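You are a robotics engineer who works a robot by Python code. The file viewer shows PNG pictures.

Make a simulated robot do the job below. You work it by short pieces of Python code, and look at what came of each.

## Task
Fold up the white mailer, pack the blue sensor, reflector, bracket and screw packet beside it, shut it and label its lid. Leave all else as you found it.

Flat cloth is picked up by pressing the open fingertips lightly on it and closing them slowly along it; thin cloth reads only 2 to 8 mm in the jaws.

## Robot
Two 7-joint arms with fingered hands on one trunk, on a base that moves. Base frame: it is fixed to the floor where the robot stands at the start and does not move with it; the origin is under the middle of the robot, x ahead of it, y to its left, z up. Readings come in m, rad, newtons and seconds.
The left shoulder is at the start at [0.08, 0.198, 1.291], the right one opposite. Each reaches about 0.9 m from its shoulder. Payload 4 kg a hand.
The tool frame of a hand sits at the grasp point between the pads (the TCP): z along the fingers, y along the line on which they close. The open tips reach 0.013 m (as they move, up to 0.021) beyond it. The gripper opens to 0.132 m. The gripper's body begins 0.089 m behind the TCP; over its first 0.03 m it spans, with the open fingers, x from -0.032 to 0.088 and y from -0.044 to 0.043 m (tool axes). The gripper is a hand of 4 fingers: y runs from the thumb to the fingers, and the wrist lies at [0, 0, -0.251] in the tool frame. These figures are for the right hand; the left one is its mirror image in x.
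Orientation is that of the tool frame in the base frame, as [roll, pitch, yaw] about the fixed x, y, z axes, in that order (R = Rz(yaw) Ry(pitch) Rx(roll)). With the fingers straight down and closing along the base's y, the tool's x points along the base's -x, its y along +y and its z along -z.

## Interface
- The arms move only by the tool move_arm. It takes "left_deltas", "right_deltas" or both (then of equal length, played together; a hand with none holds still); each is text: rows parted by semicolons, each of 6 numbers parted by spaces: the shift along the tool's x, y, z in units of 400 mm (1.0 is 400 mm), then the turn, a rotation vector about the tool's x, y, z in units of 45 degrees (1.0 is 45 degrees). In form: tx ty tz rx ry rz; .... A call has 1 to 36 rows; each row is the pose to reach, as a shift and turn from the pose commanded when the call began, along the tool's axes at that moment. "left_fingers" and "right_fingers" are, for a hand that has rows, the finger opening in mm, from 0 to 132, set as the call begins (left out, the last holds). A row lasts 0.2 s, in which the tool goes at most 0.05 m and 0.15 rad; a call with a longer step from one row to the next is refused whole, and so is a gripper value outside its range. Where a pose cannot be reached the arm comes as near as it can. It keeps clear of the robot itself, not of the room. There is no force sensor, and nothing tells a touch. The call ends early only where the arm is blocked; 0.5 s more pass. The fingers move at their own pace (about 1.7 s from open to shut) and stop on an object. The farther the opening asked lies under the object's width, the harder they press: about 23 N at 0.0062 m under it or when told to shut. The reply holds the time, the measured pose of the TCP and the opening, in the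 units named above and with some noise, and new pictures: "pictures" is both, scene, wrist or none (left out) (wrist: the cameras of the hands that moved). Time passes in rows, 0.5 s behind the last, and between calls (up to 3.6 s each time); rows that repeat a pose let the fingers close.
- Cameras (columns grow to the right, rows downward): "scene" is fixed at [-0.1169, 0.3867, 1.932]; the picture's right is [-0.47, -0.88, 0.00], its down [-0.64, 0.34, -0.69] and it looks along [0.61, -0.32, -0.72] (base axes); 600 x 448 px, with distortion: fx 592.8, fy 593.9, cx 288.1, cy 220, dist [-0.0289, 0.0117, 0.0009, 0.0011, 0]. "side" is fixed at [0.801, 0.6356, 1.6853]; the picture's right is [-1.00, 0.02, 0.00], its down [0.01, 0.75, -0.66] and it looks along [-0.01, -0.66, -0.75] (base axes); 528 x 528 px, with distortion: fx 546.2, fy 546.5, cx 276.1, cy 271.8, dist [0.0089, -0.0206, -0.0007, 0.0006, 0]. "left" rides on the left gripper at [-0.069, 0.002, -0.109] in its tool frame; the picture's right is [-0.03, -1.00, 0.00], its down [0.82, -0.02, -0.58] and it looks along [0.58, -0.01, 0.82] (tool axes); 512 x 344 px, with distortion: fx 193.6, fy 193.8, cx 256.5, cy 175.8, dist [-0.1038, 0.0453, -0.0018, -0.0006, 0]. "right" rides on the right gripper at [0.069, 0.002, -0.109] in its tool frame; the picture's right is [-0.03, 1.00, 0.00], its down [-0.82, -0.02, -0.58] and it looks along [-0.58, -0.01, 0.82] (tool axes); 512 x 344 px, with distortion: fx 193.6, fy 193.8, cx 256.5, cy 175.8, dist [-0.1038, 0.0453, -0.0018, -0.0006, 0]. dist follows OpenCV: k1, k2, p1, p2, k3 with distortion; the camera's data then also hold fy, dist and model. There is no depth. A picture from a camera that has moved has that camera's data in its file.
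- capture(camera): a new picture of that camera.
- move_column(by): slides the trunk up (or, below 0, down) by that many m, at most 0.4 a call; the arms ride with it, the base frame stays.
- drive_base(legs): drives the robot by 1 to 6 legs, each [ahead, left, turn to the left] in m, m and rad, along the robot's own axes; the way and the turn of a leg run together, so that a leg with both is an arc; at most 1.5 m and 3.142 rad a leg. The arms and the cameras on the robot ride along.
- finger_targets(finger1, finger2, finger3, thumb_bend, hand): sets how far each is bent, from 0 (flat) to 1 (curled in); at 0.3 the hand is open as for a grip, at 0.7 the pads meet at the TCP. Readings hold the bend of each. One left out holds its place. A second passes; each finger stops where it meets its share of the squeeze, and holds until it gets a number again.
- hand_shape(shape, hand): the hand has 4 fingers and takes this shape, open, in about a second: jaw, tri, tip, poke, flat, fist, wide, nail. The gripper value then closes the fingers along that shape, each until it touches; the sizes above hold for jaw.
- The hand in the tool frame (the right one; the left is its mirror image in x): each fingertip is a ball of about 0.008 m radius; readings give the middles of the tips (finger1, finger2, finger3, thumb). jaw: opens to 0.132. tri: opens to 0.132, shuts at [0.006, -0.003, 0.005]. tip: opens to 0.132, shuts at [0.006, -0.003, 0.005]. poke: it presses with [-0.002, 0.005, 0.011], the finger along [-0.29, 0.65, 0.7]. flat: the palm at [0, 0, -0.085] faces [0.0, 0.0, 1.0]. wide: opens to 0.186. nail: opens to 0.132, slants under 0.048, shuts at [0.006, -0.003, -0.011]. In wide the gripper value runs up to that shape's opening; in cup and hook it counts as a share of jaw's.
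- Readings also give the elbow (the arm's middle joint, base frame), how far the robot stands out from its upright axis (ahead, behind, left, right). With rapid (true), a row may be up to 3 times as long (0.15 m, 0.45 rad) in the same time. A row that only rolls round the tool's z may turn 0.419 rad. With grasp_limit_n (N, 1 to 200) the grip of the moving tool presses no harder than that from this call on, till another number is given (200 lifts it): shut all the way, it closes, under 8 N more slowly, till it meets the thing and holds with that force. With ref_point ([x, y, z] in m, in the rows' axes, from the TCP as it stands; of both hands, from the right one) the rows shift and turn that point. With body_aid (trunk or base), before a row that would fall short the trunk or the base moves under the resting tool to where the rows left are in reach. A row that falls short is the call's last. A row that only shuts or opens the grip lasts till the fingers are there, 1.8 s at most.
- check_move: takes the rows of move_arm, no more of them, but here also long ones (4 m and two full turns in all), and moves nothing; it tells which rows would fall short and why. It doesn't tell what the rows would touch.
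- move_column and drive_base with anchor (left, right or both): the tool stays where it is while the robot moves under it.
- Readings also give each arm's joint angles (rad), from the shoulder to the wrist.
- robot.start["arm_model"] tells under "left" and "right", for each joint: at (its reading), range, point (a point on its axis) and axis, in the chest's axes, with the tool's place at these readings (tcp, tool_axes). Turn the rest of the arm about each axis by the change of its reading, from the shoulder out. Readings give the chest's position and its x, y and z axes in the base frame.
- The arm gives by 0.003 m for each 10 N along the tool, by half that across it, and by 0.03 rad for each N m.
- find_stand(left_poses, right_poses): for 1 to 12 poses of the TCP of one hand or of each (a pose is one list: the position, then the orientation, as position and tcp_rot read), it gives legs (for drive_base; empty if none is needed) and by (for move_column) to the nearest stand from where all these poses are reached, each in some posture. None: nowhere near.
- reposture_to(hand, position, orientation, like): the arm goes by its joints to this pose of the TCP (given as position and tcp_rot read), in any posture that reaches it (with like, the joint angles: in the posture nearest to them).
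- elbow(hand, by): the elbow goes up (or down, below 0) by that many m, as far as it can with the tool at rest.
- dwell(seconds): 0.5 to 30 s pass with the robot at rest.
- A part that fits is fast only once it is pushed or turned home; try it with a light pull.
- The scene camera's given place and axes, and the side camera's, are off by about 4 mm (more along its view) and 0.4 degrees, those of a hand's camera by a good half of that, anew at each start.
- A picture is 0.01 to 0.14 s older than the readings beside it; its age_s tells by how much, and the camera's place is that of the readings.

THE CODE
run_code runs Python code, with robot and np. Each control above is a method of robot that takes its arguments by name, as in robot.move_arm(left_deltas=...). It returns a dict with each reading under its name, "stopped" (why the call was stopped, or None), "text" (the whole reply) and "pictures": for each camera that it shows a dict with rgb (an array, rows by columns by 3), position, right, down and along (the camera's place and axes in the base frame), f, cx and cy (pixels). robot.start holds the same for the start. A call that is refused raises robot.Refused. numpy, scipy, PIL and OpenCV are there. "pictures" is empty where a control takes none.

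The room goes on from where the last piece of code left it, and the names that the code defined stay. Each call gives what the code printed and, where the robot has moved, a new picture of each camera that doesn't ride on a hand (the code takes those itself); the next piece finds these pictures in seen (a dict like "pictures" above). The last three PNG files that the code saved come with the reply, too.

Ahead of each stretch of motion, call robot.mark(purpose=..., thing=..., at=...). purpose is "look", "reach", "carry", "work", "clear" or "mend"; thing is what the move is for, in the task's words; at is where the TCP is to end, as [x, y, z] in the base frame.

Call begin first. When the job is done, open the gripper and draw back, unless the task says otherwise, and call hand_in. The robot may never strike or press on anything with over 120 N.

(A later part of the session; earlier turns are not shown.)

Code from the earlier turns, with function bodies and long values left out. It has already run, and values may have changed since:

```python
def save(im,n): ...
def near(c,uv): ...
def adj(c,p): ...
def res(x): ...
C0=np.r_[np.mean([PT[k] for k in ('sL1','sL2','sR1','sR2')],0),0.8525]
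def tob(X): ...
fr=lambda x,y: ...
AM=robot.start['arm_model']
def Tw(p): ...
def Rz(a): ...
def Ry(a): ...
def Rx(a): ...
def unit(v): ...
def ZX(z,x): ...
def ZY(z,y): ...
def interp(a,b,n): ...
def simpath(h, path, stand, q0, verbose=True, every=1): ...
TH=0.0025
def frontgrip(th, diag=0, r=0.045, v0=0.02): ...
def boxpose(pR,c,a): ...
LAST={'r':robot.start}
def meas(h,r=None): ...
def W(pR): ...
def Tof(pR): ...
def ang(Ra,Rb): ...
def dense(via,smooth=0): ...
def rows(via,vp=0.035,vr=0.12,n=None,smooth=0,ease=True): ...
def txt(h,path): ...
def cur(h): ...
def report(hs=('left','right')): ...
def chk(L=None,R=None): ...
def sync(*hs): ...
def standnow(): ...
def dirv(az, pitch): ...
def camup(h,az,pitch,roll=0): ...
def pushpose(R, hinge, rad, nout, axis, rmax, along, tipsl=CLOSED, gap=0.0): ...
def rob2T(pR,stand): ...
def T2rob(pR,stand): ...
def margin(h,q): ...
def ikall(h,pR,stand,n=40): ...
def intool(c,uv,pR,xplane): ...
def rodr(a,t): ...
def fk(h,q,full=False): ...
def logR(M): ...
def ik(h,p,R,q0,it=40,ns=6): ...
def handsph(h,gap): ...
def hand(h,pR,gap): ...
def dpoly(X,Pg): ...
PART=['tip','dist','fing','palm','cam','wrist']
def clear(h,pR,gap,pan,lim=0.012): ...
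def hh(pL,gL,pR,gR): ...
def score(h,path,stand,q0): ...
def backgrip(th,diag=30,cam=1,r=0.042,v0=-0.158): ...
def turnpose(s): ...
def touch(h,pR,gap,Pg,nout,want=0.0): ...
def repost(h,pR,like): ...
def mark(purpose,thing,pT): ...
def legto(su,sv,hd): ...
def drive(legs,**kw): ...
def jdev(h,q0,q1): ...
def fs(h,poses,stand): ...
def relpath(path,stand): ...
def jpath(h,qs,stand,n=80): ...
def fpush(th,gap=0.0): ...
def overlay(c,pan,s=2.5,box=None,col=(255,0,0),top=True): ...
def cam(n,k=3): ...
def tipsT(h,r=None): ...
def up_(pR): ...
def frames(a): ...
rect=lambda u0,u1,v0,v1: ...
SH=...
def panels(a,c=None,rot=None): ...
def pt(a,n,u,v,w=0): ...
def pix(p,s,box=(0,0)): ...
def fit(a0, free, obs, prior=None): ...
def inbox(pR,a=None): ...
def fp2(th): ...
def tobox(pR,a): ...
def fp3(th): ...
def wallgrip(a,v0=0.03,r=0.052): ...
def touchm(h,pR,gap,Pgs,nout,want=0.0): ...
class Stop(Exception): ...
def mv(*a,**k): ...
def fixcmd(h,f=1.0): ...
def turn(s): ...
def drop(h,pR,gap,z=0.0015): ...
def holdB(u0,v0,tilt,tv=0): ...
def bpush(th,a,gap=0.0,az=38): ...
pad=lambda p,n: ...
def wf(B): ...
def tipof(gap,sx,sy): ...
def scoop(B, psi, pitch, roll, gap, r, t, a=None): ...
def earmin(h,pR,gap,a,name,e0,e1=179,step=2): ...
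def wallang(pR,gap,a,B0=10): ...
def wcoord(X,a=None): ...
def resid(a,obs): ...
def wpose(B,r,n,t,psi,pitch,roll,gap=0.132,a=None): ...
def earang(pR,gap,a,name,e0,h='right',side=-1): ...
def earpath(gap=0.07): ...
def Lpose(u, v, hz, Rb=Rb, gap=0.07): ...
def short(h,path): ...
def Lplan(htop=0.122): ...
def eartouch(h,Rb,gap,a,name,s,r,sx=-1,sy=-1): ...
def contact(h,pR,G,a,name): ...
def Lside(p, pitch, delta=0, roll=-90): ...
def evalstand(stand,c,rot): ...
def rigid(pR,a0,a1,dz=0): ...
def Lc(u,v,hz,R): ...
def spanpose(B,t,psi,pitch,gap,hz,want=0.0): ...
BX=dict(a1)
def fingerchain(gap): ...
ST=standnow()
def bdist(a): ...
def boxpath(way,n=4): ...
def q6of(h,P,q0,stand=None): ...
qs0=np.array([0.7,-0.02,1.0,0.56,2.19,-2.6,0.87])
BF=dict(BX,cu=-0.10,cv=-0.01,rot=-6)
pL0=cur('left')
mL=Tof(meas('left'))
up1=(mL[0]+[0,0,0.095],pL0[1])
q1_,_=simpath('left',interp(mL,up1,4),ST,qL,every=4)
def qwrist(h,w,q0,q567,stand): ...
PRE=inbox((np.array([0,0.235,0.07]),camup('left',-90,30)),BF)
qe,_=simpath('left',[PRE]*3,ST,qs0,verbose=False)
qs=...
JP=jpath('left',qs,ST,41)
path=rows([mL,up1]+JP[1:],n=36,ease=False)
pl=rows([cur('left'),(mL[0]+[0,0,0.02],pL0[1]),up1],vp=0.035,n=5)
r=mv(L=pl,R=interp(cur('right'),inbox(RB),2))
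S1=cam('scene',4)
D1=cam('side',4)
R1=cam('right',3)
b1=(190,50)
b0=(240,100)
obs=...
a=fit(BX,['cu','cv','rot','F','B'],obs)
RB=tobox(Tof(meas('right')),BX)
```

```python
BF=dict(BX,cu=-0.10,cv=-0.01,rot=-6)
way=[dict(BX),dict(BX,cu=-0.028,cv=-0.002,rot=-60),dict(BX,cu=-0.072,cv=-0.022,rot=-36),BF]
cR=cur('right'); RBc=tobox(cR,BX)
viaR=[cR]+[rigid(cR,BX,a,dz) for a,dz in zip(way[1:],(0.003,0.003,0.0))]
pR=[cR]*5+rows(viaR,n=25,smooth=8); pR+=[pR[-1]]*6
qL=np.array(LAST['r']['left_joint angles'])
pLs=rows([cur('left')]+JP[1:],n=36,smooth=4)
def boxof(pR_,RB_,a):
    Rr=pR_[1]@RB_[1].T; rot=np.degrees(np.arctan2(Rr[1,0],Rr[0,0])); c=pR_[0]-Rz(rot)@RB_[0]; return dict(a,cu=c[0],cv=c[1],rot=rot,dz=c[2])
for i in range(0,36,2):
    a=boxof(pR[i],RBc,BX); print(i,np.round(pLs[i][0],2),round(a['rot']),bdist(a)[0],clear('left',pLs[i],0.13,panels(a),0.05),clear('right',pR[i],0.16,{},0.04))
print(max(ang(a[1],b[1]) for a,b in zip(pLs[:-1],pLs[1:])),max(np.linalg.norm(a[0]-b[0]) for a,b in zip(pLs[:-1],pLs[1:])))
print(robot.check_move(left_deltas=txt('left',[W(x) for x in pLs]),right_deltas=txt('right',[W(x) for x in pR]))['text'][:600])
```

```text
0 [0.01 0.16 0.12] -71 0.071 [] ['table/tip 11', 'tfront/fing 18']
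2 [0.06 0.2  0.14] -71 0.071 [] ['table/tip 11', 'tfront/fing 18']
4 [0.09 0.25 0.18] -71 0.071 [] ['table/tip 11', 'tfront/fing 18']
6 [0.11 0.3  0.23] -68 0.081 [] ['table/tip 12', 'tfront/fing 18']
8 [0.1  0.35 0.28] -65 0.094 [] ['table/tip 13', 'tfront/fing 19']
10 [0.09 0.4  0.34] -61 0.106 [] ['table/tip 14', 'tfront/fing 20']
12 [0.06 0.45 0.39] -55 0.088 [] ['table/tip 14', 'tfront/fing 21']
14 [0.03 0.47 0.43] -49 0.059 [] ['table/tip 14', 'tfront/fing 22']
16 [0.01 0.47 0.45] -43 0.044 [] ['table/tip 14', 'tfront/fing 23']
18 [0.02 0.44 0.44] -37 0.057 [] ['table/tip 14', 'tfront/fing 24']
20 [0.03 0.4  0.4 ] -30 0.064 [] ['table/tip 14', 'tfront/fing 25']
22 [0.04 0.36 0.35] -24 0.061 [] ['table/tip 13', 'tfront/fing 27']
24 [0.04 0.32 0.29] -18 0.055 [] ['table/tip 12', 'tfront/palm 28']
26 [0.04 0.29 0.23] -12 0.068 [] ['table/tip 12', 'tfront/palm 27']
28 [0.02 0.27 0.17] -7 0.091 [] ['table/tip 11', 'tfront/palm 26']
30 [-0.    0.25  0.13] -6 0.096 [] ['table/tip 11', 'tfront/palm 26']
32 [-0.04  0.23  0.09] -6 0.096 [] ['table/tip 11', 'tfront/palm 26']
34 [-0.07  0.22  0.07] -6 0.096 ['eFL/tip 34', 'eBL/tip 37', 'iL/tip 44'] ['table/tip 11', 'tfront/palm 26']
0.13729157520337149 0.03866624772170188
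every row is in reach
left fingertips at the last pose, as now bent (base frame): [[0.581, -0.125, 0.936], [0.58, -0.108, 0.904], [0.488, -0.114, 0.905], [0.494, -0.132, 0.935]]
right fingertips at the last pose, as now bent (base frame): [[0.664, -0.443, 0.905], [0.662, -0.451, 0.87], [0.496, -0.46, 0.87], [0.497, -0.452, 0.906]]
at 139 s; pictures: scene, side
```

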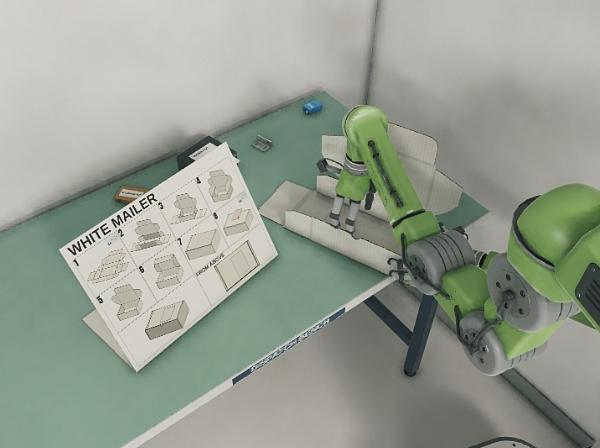

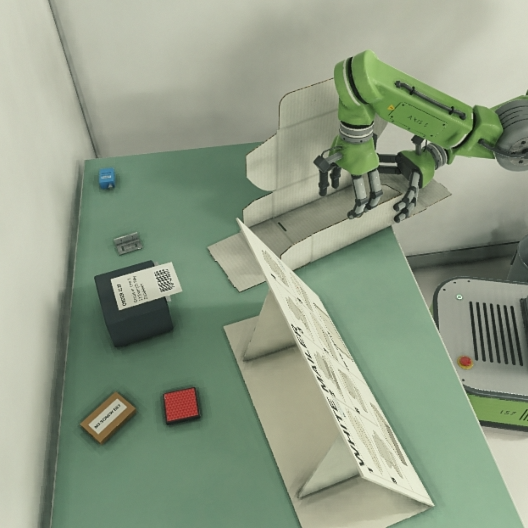

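```python
mark('carry','white mailer',pR[-1][0])
r=mv(L=pLs,R=pR)
BX0=dict(BX); BX=boxof(Tof(meas('right')),RB,BX); BX['dz']=0; print(BX)
print(r['right_opening'],r['right_bend'],standnow())
S1=cam('scene',4); D1=cam('side',4); R1=cam('right',3); L1=cam('left',3)
save(overlay(S1,panels(BX),3,(240,100,520,340)),'a.png')
save(overlay(D1,panels(BX),3,(220,50,500,340)),'b.png')
save(np.vstack([overlay(R1,panels(BX),1.8),overlay(L1,panels(BX),1.8)]),'c.png')
```

```text
TEXT ["left joints allow a turn about the tool's z of: [4.014, -2.269]", "right joints allow a turn about the tool's z of: [2.618, -3.665]"]
rows 36 clock 147.1
left T [-0.0768  0.2233  0.0693] err mm [-1.4 -0.4 -0.7] deg [-0.2 -0.1  0.1] open 0.0721 q [0.773, -0.108, 1.176, 0.539, 2.225, -2.784, 0.976]
right T [-0.1118 -0.1105  0.0355] err mm [ 1.5 -1.3  1.5] deg [-0.3  0.   0. ] open 0.1553 q [0.126, 0.557, 0.147, 0.668, 2.143, -2.356, 0.593]
{'F': 90.94348071341268, 'cu': np.float64(-0.09902670455325767), 'cv': np.float64(-0.013471403685204913), 'rot': np.float64(-6.176087758474879), 'dz': 0, 'eFL': -4.439014808419547, 'eFR': 97.96332288216668, 'oR': -0.07530237569966991, 'dR': 0.08362229612881167, 'B': 92.08489988091296, 'eBR': 103.60914493372616, 'lid': -0.7149294689929794, 'rx': 0, 'ry': 0, 'dL': -5.429633810221312}
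0.1553 [0.17, 0.19, 0.24, 0.06] (np.float64(-0.6091608399173283), np.float64(0.09765543401862224), np.float64(-20.32669554291906), np.float64(1.2902))
at 147 s; pictures: scene, side, a.png, b.png, c.png
```

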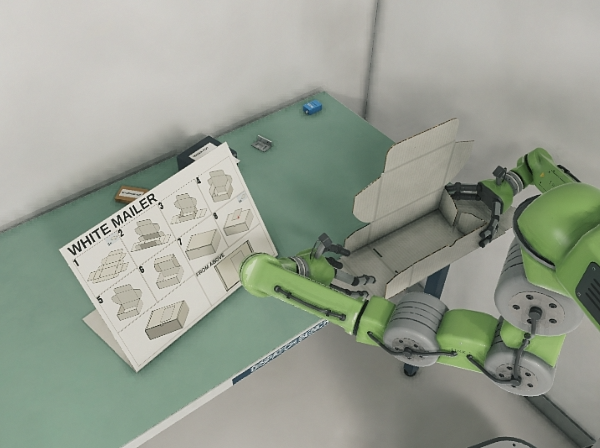

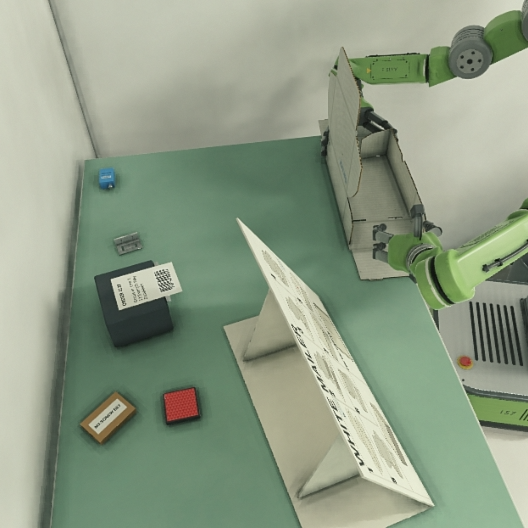

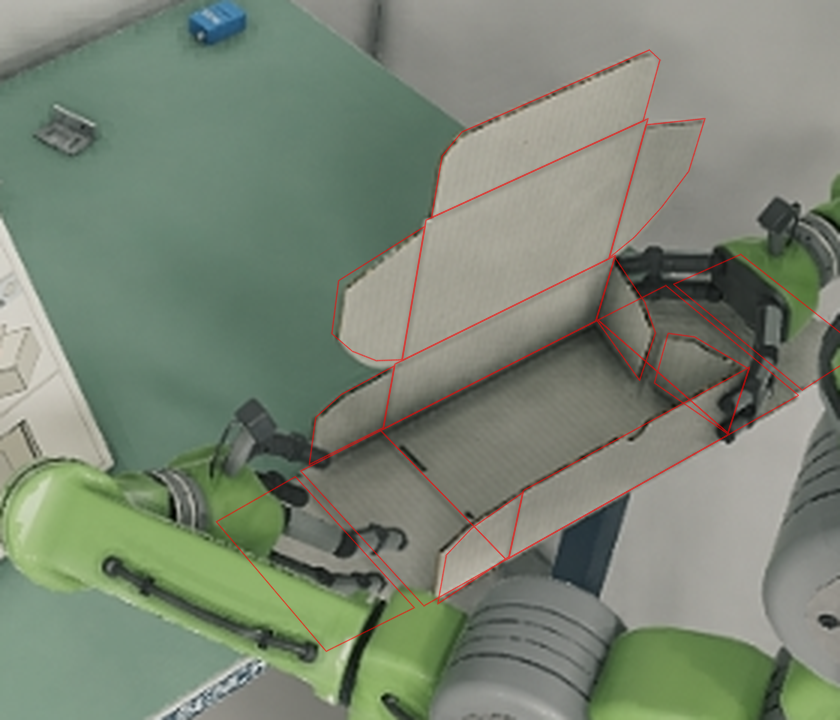

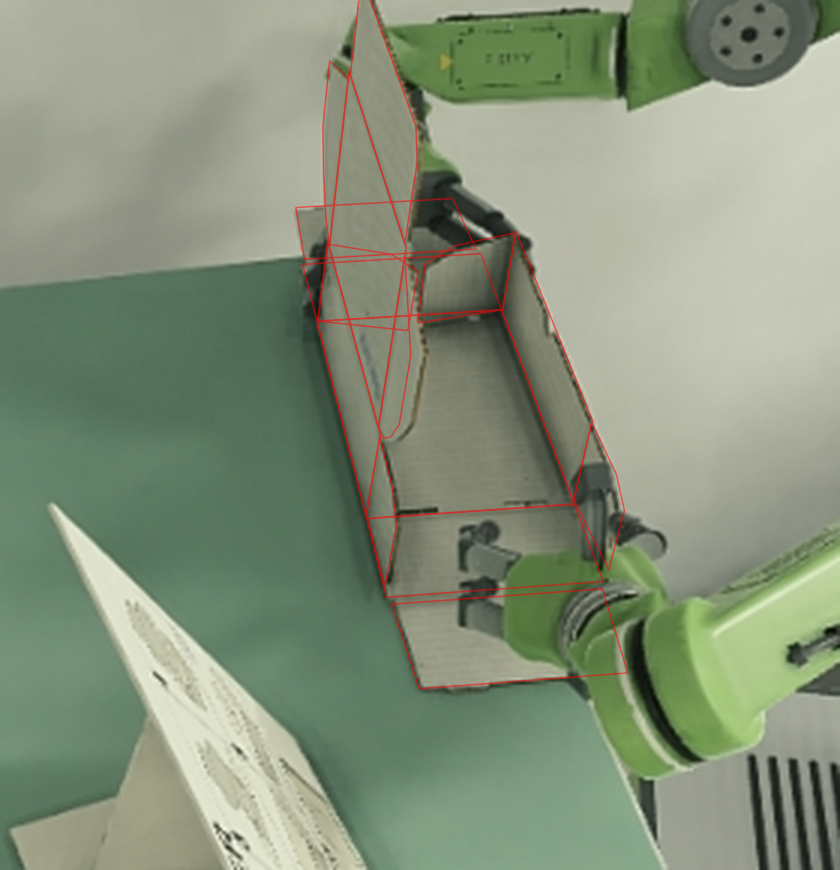

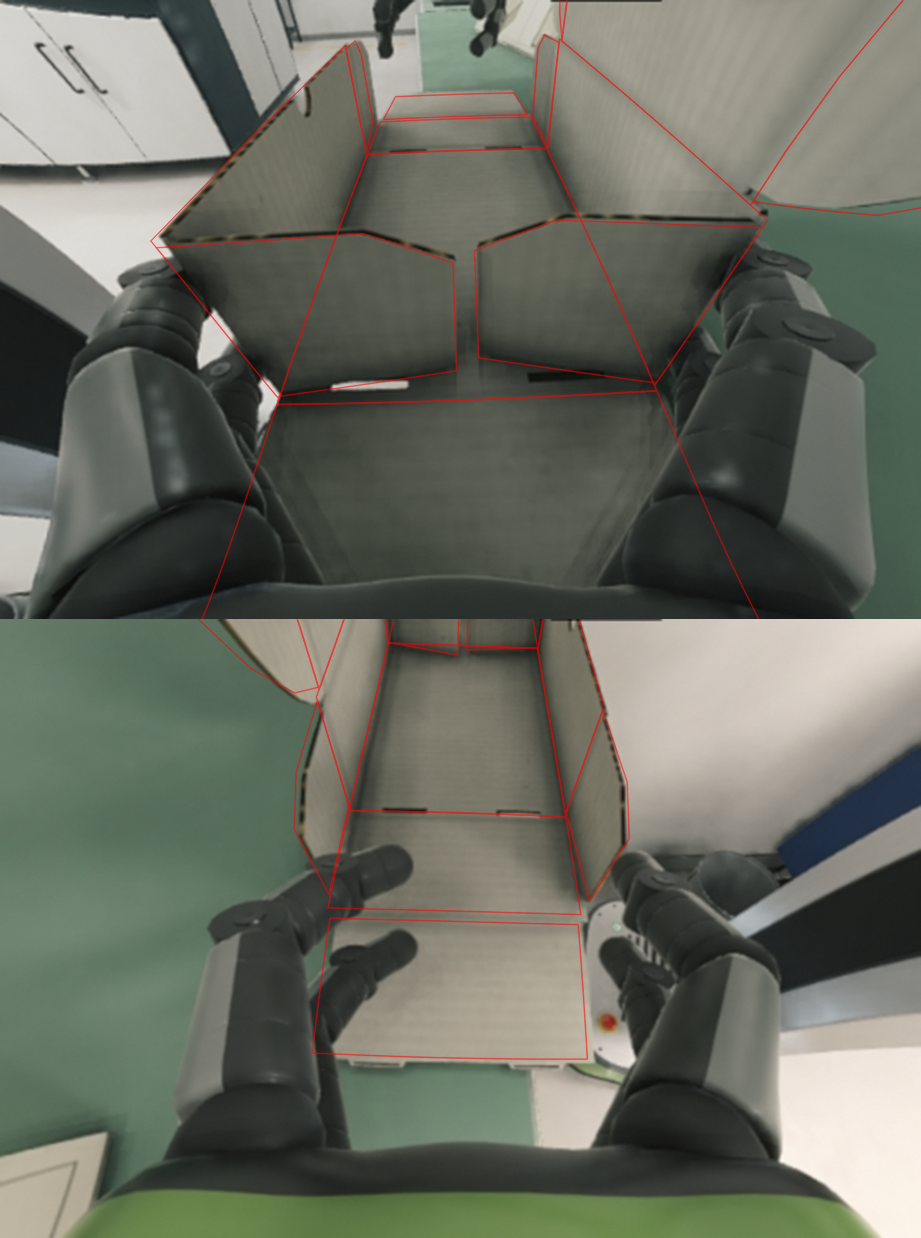

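```python
print(PART)
print(np.round([tobox((t,np.eye(3)),BX)[0] for t in tipsT('right')],4))
b1=(220,50);b0=(240,100)
obs=[(D1,pix((426,350),3,b1),'dL',(0.274,0.178)),(D1,pix((414,412),3,b1),'dL',(0.219,0.178)),(S1,pix((341,289),3,b0),'dL',(0.274,0.178)),(S1,pix((336,336),3,b0),'dL',(0.219,0.178)),
(L1,pix((305,771-619),1.8),'eBL',(0.151,0.166)),(L1,pix((301,832-619),1.8),'eBL',(0.138,0.189)),(L1,pix((624,785-619),1.8),'eFL',(-0.151,0.166)),(L1,pix((624,842-619),1.8),'eFL',(-0.138,0.189)),
(L1,pix((405,809-619),1.8),'base',(0.0405,0.112)),(L1,pix((518,812-619),1.8),'base',(-0.0405,0.112)),(D1,pix((417,511),3,b1),'base',(0.0405,0.112)),(D1,pix((526,503),3,b1),'base',(-0.0405,0.112)),(S1,pix((413,457),3,b0),'base',(0.0405,0.112)),
(R1,pix((370,386),1.8),'base',(-0.0405,-0.112)),(R1,pix((566,376),1.8),'base',(0.0405,-0.112)),(R1,pix((408,151),1.8),'base',(-0.0405,0.112)),(R1,pix((503,148),1.8),'base',(0.0405,0.112))]
a=fit(BX,['cu','cv','rot','dL','eBL','eFL'],obs); print(resid(a,obs))
def pushang(h,pR,gap,a,name,key,e0,step=1.0,emax=185):
    X,r,k=hand(h,pR,gap); e=e0; last=None
    while e<emax:
        Pg=panels(dict(a,**{key:e}))[name]; d=dpoly(X,Pg)-r-TH/2; i=d.argmin()
        if d[i]>=0: break
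        last=i; e+=step
    if last is None: return e,None
    F=frames(dict(a,**{key:e}))[name]; loc=F[0].T@(X[last]-F[1]); return e,(PART[int(k[last])],np.round(loc[:2],3).tolist())
Rs=camup('left',-90,30); B0=dict(a,cu=0,cv=0,rot=0); eF=eB=0
seq=[(0.170,g) for g in (0.186,0.165,0.15,0.13,0.11,0.09,0.07)]+[(v,0.07) for v in (0.155,0.14,0.125,0.11,0.095,0.078)]+[(0.078,g) for g in (0.08,0.09,0.10,0.11)]
for v,g in seq:
    P=(np.array([0,v,0.037]),Rs); eF,cF=pushang('left',P,g,B0,'eFL','eFL',eF); eB,cB=pushang('left',P,g,B0,'eBL','eBL',eB)
    pan=panels(dict(B0,eFL=eF,eBL=eB)); print(v,g,eF,cF,eB,cB,[c for c in clear('left',P,g,{k:pan[k] for k in pan if k not in('eFL','eBL')},0.008) if 'table' not in c and 'tfront' not in c])
```

```text
['tip', 'dist', 'fing', 'palm', 'cam', 'wrist']
[[ 0.0864 -0.0989  0.0535]
 [ 0.0831 -0.1066  0.0184]
 [-0.0841 -0.0998  0.0178]
 [-0.0813 -0.0926  0.0542]]
{'cu': (-0.0997, 0.0006), 'cv': (-0.0116, 0.0005), 'rot': (-5.8432, 0.267), 'dL': (-0.0976, 1.1586), 'eBL': (2.2077, 1.137), 'eFL': (-0.8593, 1.1535)} rms 0.84 max 3.88
[('dL', (0.274, 0.178), np.float64(4.3)), ('dL', (0.219, 0.178), np.float64(8.6)), ('dL', (0.274, 0.178), np.float64(1.1)), ('dL', (0.219, 0.178), np.float64(4.1)), ('eBL', (0.151, 0.166), np.float64(2.2)), ('eBL', (0.138, 0.189), np.float64(0.9)), ('eFL', (-0.151, 0.166), np.float64(0.6)), ('eFL', (-0.138, 0.189), np.float64(0.7)), ('base', (0.0405, 0.112), np.float64(1.9)), ('base', (-0.0405, 0.112), np.float64(1.9)), ('base', (0.0405, 0.112), np.float64(0.1)), ('base', (-0.0405, 0.112), np.float64(0.6)), ('base', (0.0405, 0.112), np.float64(1.4)), ('base', (-0.0405, -0.112), np.float64(1.0)), ('base', (0.0405, -0.112), np.float64(1.7)), ('base', (-0.0405, 0.112), np.float64(2.4)), ('base', (0.0405, 0.112), np.float64(2.1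))]
0.17 0.186 0 None 0 None []
0.17 0.165 5.0 ('fing', [-0.146, 0.187]) 4.0 ('fing', [0.145, 0.187]) []
0.17 0.15 9.0 ('fing', [-0.144, 0.185]) 8.0 ('fing', [0.144, 0.185]) []
0.17 0.13 18.0 ('tip', [-0.128, 0.156]) 17.0 ('tip', [0.128, 0.156]) []
0.17 0.11 31.0 ('tip', [-0.128, 0.158]) 30.0 ('tip', [0.128, 0.157]) []
0.17 0.09 41.0 ('tip', [-0.128, 0.162]) 40.0 ('tip', [0.128, 0.161]) []
0.17 0.07 49.0 ('tip', [-0.128, 0.168]) 49.0 ('tip', [0.129, 0.167]) []
0.155 0.07 65.0 ('tip', [-0.128, 0.157]) 64.0 ('tip', [0.129, 0.156]) []
0.14 0.07 86.0 ('tip', [-0.128, 0.149]) 86.0 ('tip', [0.129, 0.148]) []
0.125 0.07 112.0 ('tip', [-0.128, 0.147]) 113.0 ('tip', [0.129, 0.146]) []
0.11 0.07 133.0 ('tip', [-0.128, 0.152]) 134.0 ('tip', [0.129, 0.151]) []
0.095 0.07 146.0 ('tip', [-0.128, 0.161]) 148.0 ('tip', [0.129, 0.161]) []
0.078 0.07 156.0 ('tip', [-0.128, 0.175]) 156.0 ('tip', [0.129, 0.174]) []
0.078 0.08 160.0 ('tip', [-0.128, 0.172]) 161.0 ('tip', [0.129, 0.172]) []
0.078 0.09 165.0 ('tip', [-0.128, 0.17]) 166.0 ('tip', [0.128, 0.169]) ['B/fing 7']
0.078 0.1 170.0 ('tip', [-0.128, 0.168]) 172.0 ('dist', [0.14, 0.147]) ['F/fing 5', 'B/fing 4', 'lid/fing 7']
0.078 0.11 177.0 ('dist', [-0.139, 0.146]) 180.0 ('fing', [0.143, 0.139]) ['F/fing 2', 'B/fing 0', 'lid/fing 5', 'dL/fing 6']
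at 147 s; pictures: none, as the robot has not moved
```

```python
BX.update({k:a[k] for k in ['cu','cv','rot','dL','eBL','eFL']}); RB=tobox(Tof(meas('right')),BX)
S_0=inbox((np.array([0,0.170,0.037]),Rs)); pl=rows([cur('left'),S_0],vp=0.03)
print(short('left',pl))
mark('reach','left ears of the white mailer',S_0[0])
LAST['r']=robot.hand_shape(shape='wide',hand='left'); print(LAST['r']['left_opening'])
r=mv(L=pl)
def tb(h): return np.round([tobox((t,np.eye(3)),BX)[0] for t in tipsT(h)],4)
print(tb('left'))
L1=cam('left',3); save(overlay(L1,panels(BX),2),'c.png')
```

```text
every row is in reach
0.1627
TEXT ["left joints allow a turn about the tool's z of: [4.189, -2.443]"]
rows 5 clock 149.5
left T [-0.0813  0.1579  0.0372] err mm [1.2 0.4 0.2] deg [-0.2 -0.  -0.2] open 0.1851 q [0.641, -0.192, 1.035, 0.77, 2.011, -2.498, 0.813]
[[ 0.1027  0.1723  0.0596]
 [ 0.1032  0.1907  0.0281]
 [-0.1009  0.1906  0.0278]
 [-0.0995  0.1732  0.0597]]
at 150 s; pictures: scene, side, c.png
```

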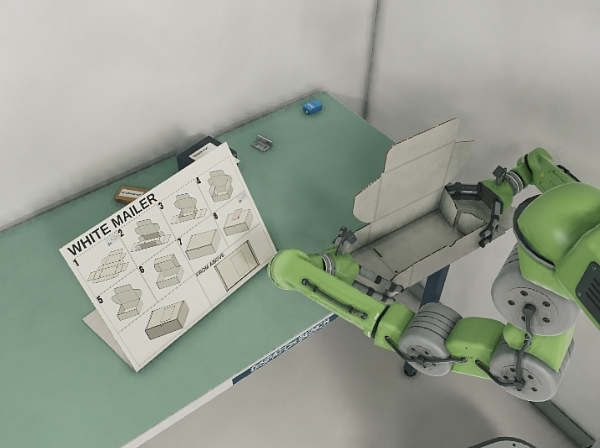

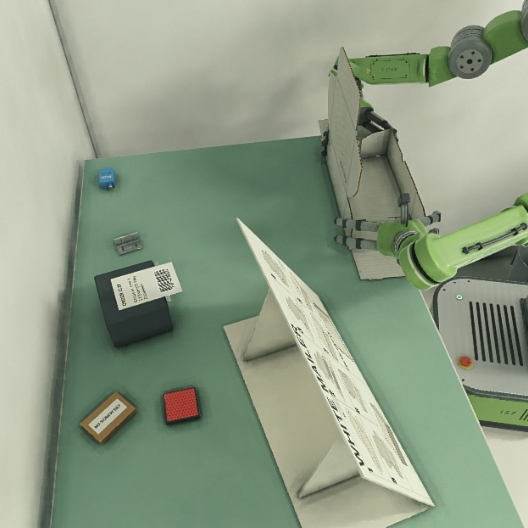

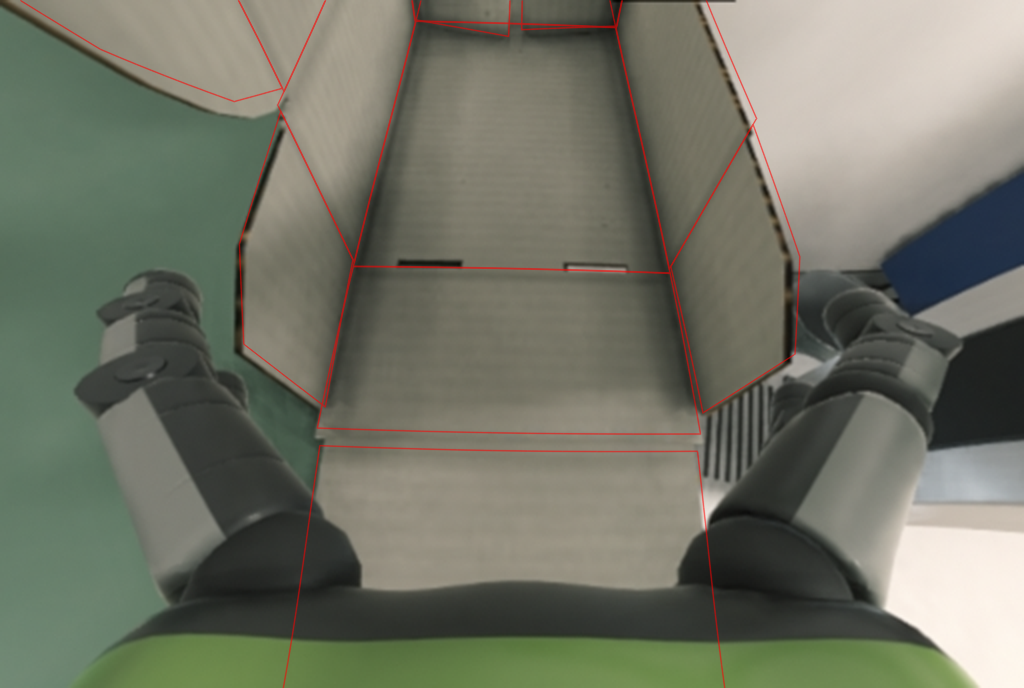

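```python
mark('work','left ears of the white mailer',S_0[0])
S_1=inbox((np.array([0,0.167,0.037]),Rs))
r=mv(L=interp(cur('left'),S_1,14),lf=70); print(r['left_opening'],r['left_bend']); print(tb('left'))
L1=cam('left',3); R1=cam('right',2); save(np.vstack([overlay(L1,{},1.8),overlay(R1,{},1.8)]),'c.png')
```

```text
TEXT ["left joints allow a turn about the tool's z of: [4.189, -2.443]"]
rows 14 clock 153.4
left T [-0.0801  0.155   0.0377] err mm [2.7 0.5 0.7] deg [-0.2 -0.1 -0. ] open 0.0331 q [0.634, -0.19, 1.03, 0.771, 2.004, -2.487, 0.808]
0.0331 [0.6, 0.63, 0.63, 0.58]
[[ 0.0267  0.1547  0.0509]
 [ 0.021   0.172   0.0199]
 [-0.0178  0.1721  0.0201]
 [-0.0257  0.1543  0.0507]]
at 153 s; pictures: scene, side, c.png
```

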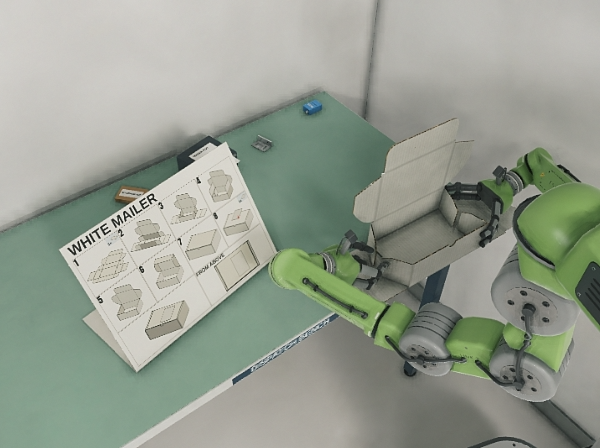

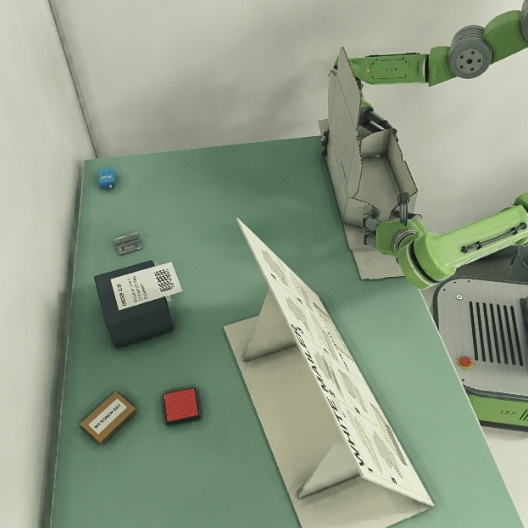

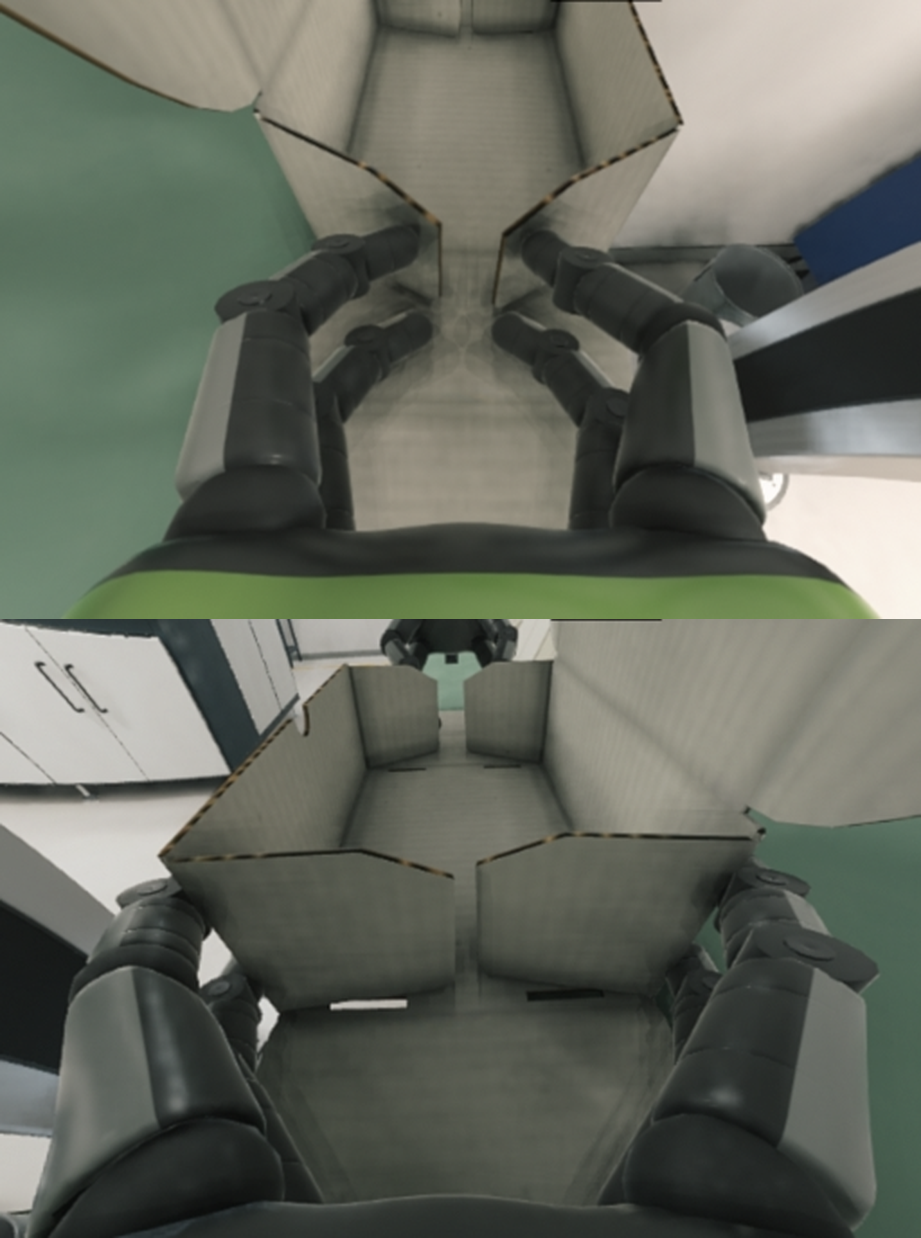

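```python
L1=cam('left',3); R1=cam('right',2); save(np.vstack([overlay(L1,{},1.8),overlay(R1,{},1.8)]),'c.png')
```

```text
at 153 s; pictures: c.png
```

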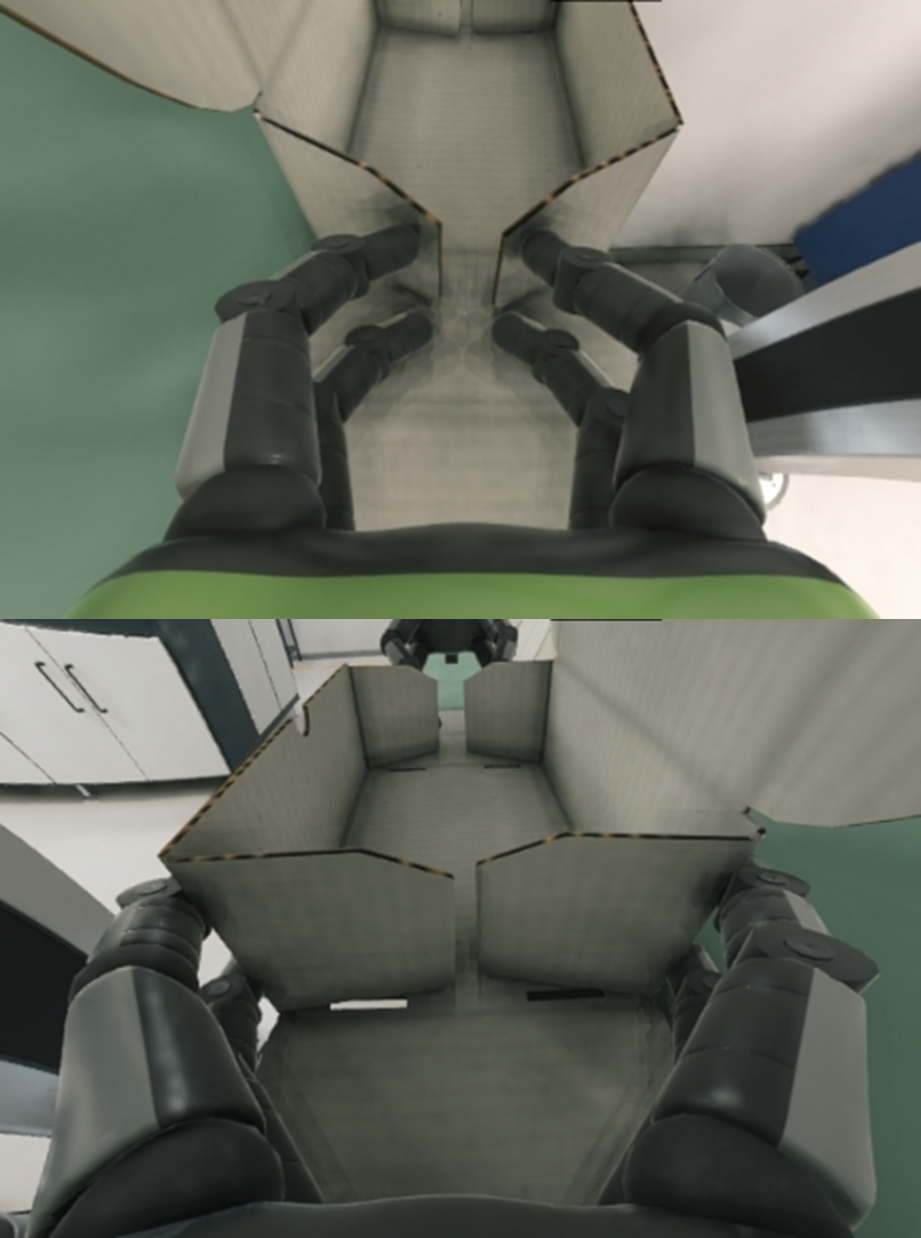

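```python
S_2=inbox((np.array([-0.001,0.105,0.037]),Rs)); S_3=inbox((np.array([-0.001,0.078,0.037]),Rs))
mark('work','left ears of the white mailer',S_3[0])
r=mv(L=rows([cur('left'),S_2],n=6,ease=False),lf=50); print(r['left_opening'],r['left_bend']); print(tb('left'))
La=cam('left',1); Ra=cam('right',1)
if abs(r['left_opening']-0.05)<0.015:
    r=mv(L=rows([cur('left'),S_3],n=4,ease=False)+[S_3]*2,lf=104); print(r['left_opening'],r['left_bend']); print(tb('left'))
L1=cam('left',3); R1=cam('right',2); save(np.vstack([np.hstack([overlay(La,{},1.2),overlay(Ra,{},1.2)]),np.hstack([overlay(L1,{},1.2),overlay(R1,{},1.2)])]),'c.png')
```

```text
TEXT ["left joints allow a turn about the tool's z of: [4.014, -2.618]"]
rows 6 clock 155.0
left T [-0.0902  0.0932  0.0386] err mm [-0.2  0.3  1.6] deg [-0.1 -0.  -0.1] open 0.0499 q [0.489, -0.272, 1.025, 0.894, 1.885, -2.288, 0.775]
0.0499 [0.54, 0.57, 0.57, 0.54]
[[ 0.033   0.0926  0.0516]
 [ 0.029   0.1099  0.0201]
 [-0.0306  0.1097  0.0206]
 [-0.0344  0.0922  0.0527]]
TEXT ["left joints allow a turn about the tool's z of: [4.014, -2.618]"]
rows 6 clock 156.8
left T [-0.0902  0.0695  0.0382] err mm [2.5 3.5 1.2] deg [-0.3 -0.3 -0. ] open 0.1028 q [0.433, -0.288, 1.014, 0.927, 1.838, -2.204, 0.754]
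0.1028 [0.4, 0.39, 0.39, 0.39]
[[ 0.0579  0.0673  0.0511]
 [ 0.0603  0.0857  0.0192]
 [-0.0586  0.0853  0.0191]
 [-0.0583  0.0674  0.0507]]
at 157 s; pictures: scene, side, c.png
```

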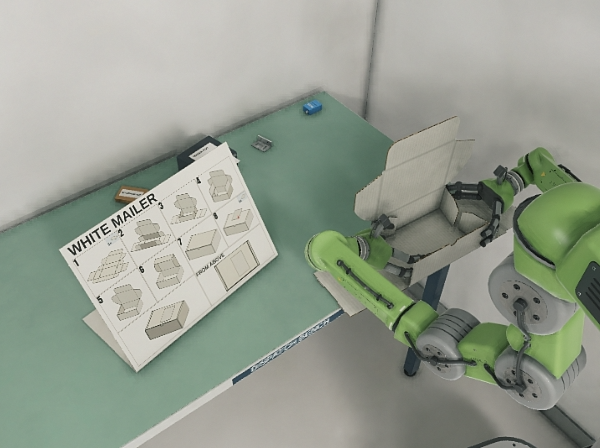

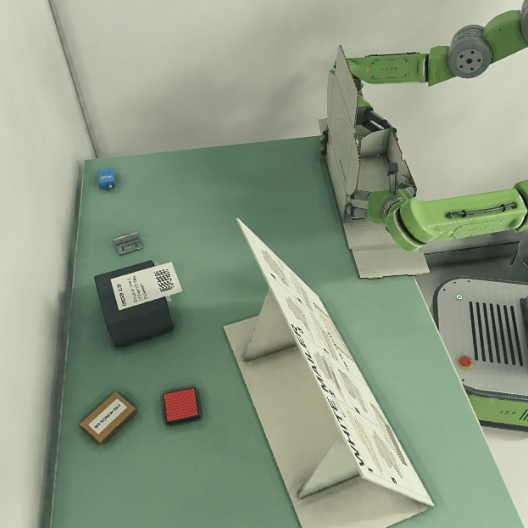

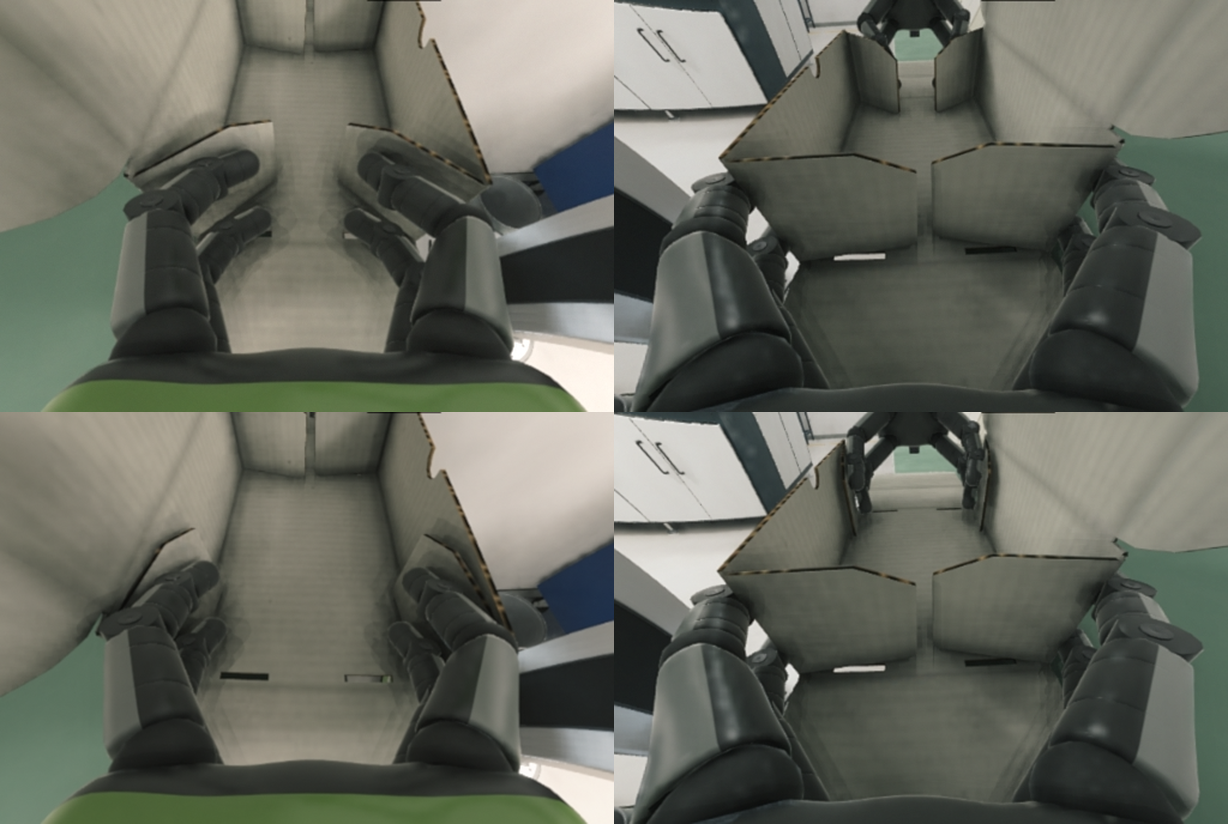

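```python
obs=[(L1,pix((193,528-413),1.2),'eBL',(0.138,0.189)),(L1,pix((424,534-413),1.2),'eFL',(-0.138,0.189)),(L1,pix((168,542-413),1.2),'eBL',(0.151,0.166)),(L1,pix((450,549-413),1.2),'eFL',(-0.151,0.166)),
(L1,pix((244,676-413),1.2),'base',(0.0405,0.112)),(L1,pix((368,678-413),1.2),'base',(-0.0405,0.112)),(R1,pix((860-614,669-413),1.2),'base',(-0.0405,-0.112)),(R1,pix((990-614,662-413),1.2),'base',(0.0405,-0.112))]
a=fit(dict(BX,eBL=165,eFL=165),['cu','cv','rot','eBL','eFL'],obs); print(resid(a,obs))
save(overlay(L1,panels(a),2),'c.png')
```

```text
{'cu': (-0.0998, 0.0007), 'cv': (-0.0125, 0.0006), 'rot': (-5.9743, 0.3185), 'eBL': (171.9568, 1.1747), 'eFL': (170.4202, 1.2051)} rms 0.49 max 1.16
[('eBL', (0.138, 0.189), np.float64(1.2)), ('eFL', (-0.138, 0.189), np.float64(1.2)), ('eBL', (0.151, 0.166), np.float64(1.5)), ('eFL', (-0.151, 0.166), np.float64(1.6)), ('base', (0.0405, 0.112), np.float64(0.8)), ('base', (-0.0405, 0.112), np.float64(0.8)), ('base', (-0.0405, -0.112), np.float64(1.6)), ('base', (0.0405, -0.112), np.float64(0.6))]
at 157 s; pictures: c.png
```

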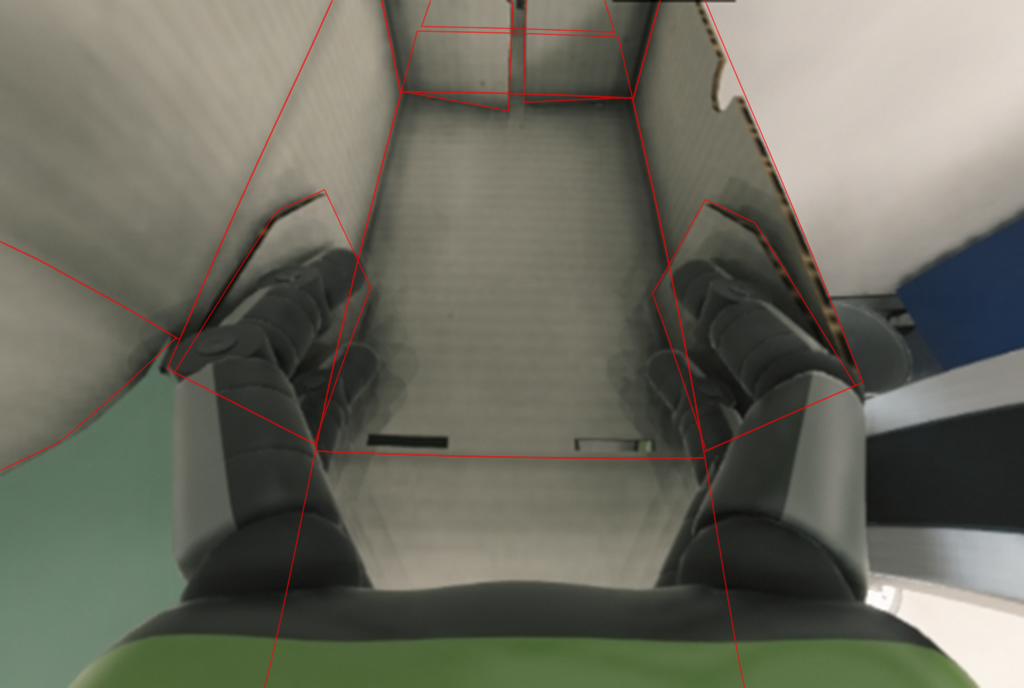

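```python
from scipy.optimize import minimize
BX.update({k:a[k] for k in ['cu','cv','rot']}); BX.update(eFL=95,eBL=95); RB=tobox(Tof(meas('right')),BX); RBc=tobox(cur('right'),BX)
def Rroll(h,pitch,delta):
    s=1 if h=='left' else -1
    R=camup(h,-90*s,pitch,90*s)
    c=[R@Ry(delta),R@Ry(-delta)]; return max(c,key=lambda M:M[0,2]) if delta>=0 else min(c,key=lambda M:M[0,2])
def tipl(h,R,gap,upper,camside):
    ch=fingerchain(gap)[3]; R0=R; sx=(1 if h=='right' else -1)*(1 if camside else -1)
    s=1 if h=='left' else -1
    sy=1 if R[:,1]@np.array([0,-s*0.7,0.7])>0 else -1
    return np.array([0.018*sx,sy*(1 if upper else -1)*ch[0],ch[1]])
def poseB(h,Bc,pitch,delta,gap,upper=True):
    R=Rroll(h,pitch,delta); return np.array(Bc)-R@tipl(h,R,gap,upper,True),R
def Ecr(x): x=abs(x); return 0.5*x*x if x<12.5 else 78.1+0.215*(x*x-156.25)+7.1*(x-12.5)
def wallstate(h,P,gap,x0,B0):
    X,r,k=hand(h,P,gap); n='L' if h=='left' else 'R'
    def dist(x):
        a=dict(B0,**{'o'+n:x[0],'i'+n:x[1]}); F=frames(a); out=[]
        for nm in ('o'+n,'i'+n):
            Pg=np.c_[np.array(SH[nm],float),np.zeros(len(SH[nm]))]@F[nm][0].T+F[nm][1]; d=dpoly(X,Pg); w=(X-F[nm][1])@F[nm][0]
            inside=np.abs(d-np.abs(w[:,2]))<1e-6
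            d=np.where(inside&(w[:,2]>0)&(w[:,2]<0.03)&(k<3),-d,d); out.append(d-r-TH/2)
        return out
    s=minimize(lambda x:(Ecr(x[0])+2*Ecr(x[1]/2))/1000,x0,method='SLSQP',bounds=[(0,91),(0,180)],constraints={'type':'ineq','fun':lambda x:np.concatenate(dist(x))*100},options={'maxiter':60,'eps':1e-3})
    D=dist(s.x); F=frames(dict(B0,**{'o'+n:s.x[0],'i'+n:s.x[1]})); info=[]
    for nm,d in zip(('o'+n,'i'+n),D):
        i=d.argmin(); w=(X[i]-F[nm][1])@F[nm][0]; info.append('%s %s %.0fmm u%.3f v%.3f'%(nm,PART[int(k[i])],d[i]*1000,w[0],w[1]))
    return s.x,info
def Bnom(th,ph,dB,u,s=1):
    a=dict(cu=0,cv=0,rot=0,oL=th,iL=ph); p=pt(a,'iL',u,0.204+dB,-0.0094); return p*[1,s,1]
G=0.06; B0=dict(BX,cu=0,cv=0,rot=0)
keys=[(np.array([-0.054,0.247,-0.034]),15,25)]+[(Bnom(th,ph,dB,-0.054),pi,de) for th,ph,dB,pi,de in [(8,6,0.043,15,25),(20,16,0.043,15,25),(32,28,0.044,15,25),(45,42,0.045,15,25),(57,55,0.046,15,25),(70,66,0.046,25,22),(82,78,0.045,38,18),(90,90,0.045,50,14),(90,104,0.050,62,10),(90,116,0.057,73,6)]]
x=np.array([1.,1.])
for Bc,pi,de in keys:
    P=poseB('left',Bc,pi,de,G); x,info=wallstate('left',P,G,x+[12,12],B0); A=P[0]+P[1]@tipl('left',P[1],G,False,True)
    pan=panels(dict(B0,oL=x[0],iL=x[1])); print(np.round(Bc,3),'A',np.round(A,3),np.round(x),info,[c for c in clear('left',P,G,{k:pan[k] for k in pan if k not in('oL','iL')},0.012) if 'table' not in c and 'tfront' not in c and 'board' not in c])
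print(np.round(Rroll('left',15,25),2))
```

```text
[-0.054  0.247 -0.034] A [-0.054  0.267 -0.107] [0. 0.] ['oL tip 51mm u-0.054 v0.247', 'iL fing 4mm u-0.074 v0.287'] []
[-0.054  0.247  0.014] A [-0.054  0.267 -0.06 ] [10.  9.] ['oL tip 42mm u-0.054 v0.247', 'iL fing -0mm u-0.066 v0.272'] []
[-0.054  0.239  0.048] A [-0.054  0.258 -0.025] [20. 15.] ['oL tip 42mm u-0.054 v0.248', 'iL fing 0mm u-0.066 v0.274'] []
[-0.054  0.22   0.081] A [-0.054  0.24   0.007] [36. 17.] ['oL tip 42mm u-0.054 v0.248', 'iL tip 0mm u-0.054 v0.247'] []
[-0.054  0.188  0.107] A [-0.054  0.208  0.034] [53. 22.] ['oL tip 40mm u-0.054 v0.246', 'iL tip 0mm u-0.054 v0.245'] []
[-0.054  0.153  0.12 ] A [-0.054  0.173  0.046] [66. 34.] ['oL tip 22mm u-0.054 v0.182', 'iL tip -0mm u-0.054 v0.243'] []
[-0.054  0.117  0.12 ] A [-0.054  0.149  0.051] [79. 47.] ['oL tip 12mm u-0.054 v0.174', 'iL tip -0mm u-0.054 v0.241'] []
[-0.054  0.086  0.109] A [-0.054  0.133  0.049] [83. 76.] ['oL tip -0mm u-0.054 v0.168', 'iL tip -0mm u-0.054 v0.247'] ['eFL/tip 10']
[-0.054  0.068  0.094] A [-0.054  0.126  0.045] [91. 88.] ['oL tip -0mm u-0.054 v0.162', 'iL tip -1mm u-0.054 v0.248'] ['eFL/tip 3']
[-0.054  0.061  0.081] A [-0.054  0.128  0.045] [ 88. 105.] ['oL tip -0mm u-0.054 v0.163', 'iL tip -0mm u-0.054 v0.257'] ['eFL/tip 6']
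[-0.054  0.056  0.067] A [-0.054  0.129  0.044] [ 87. 117.] ['oL tip -0mm u-0.054 v0.162', 'iL tip -0mm u-0.054 v0.265'] ['F/dist 12', 'eFL/tip 7']
[[ 0.91  0.    0.42]
 [ 0.41 -0.26 -0.88]
 [ 0.11  0.97 -0.23]]
at 157 s; pictures: none, as the robot has not moved
```

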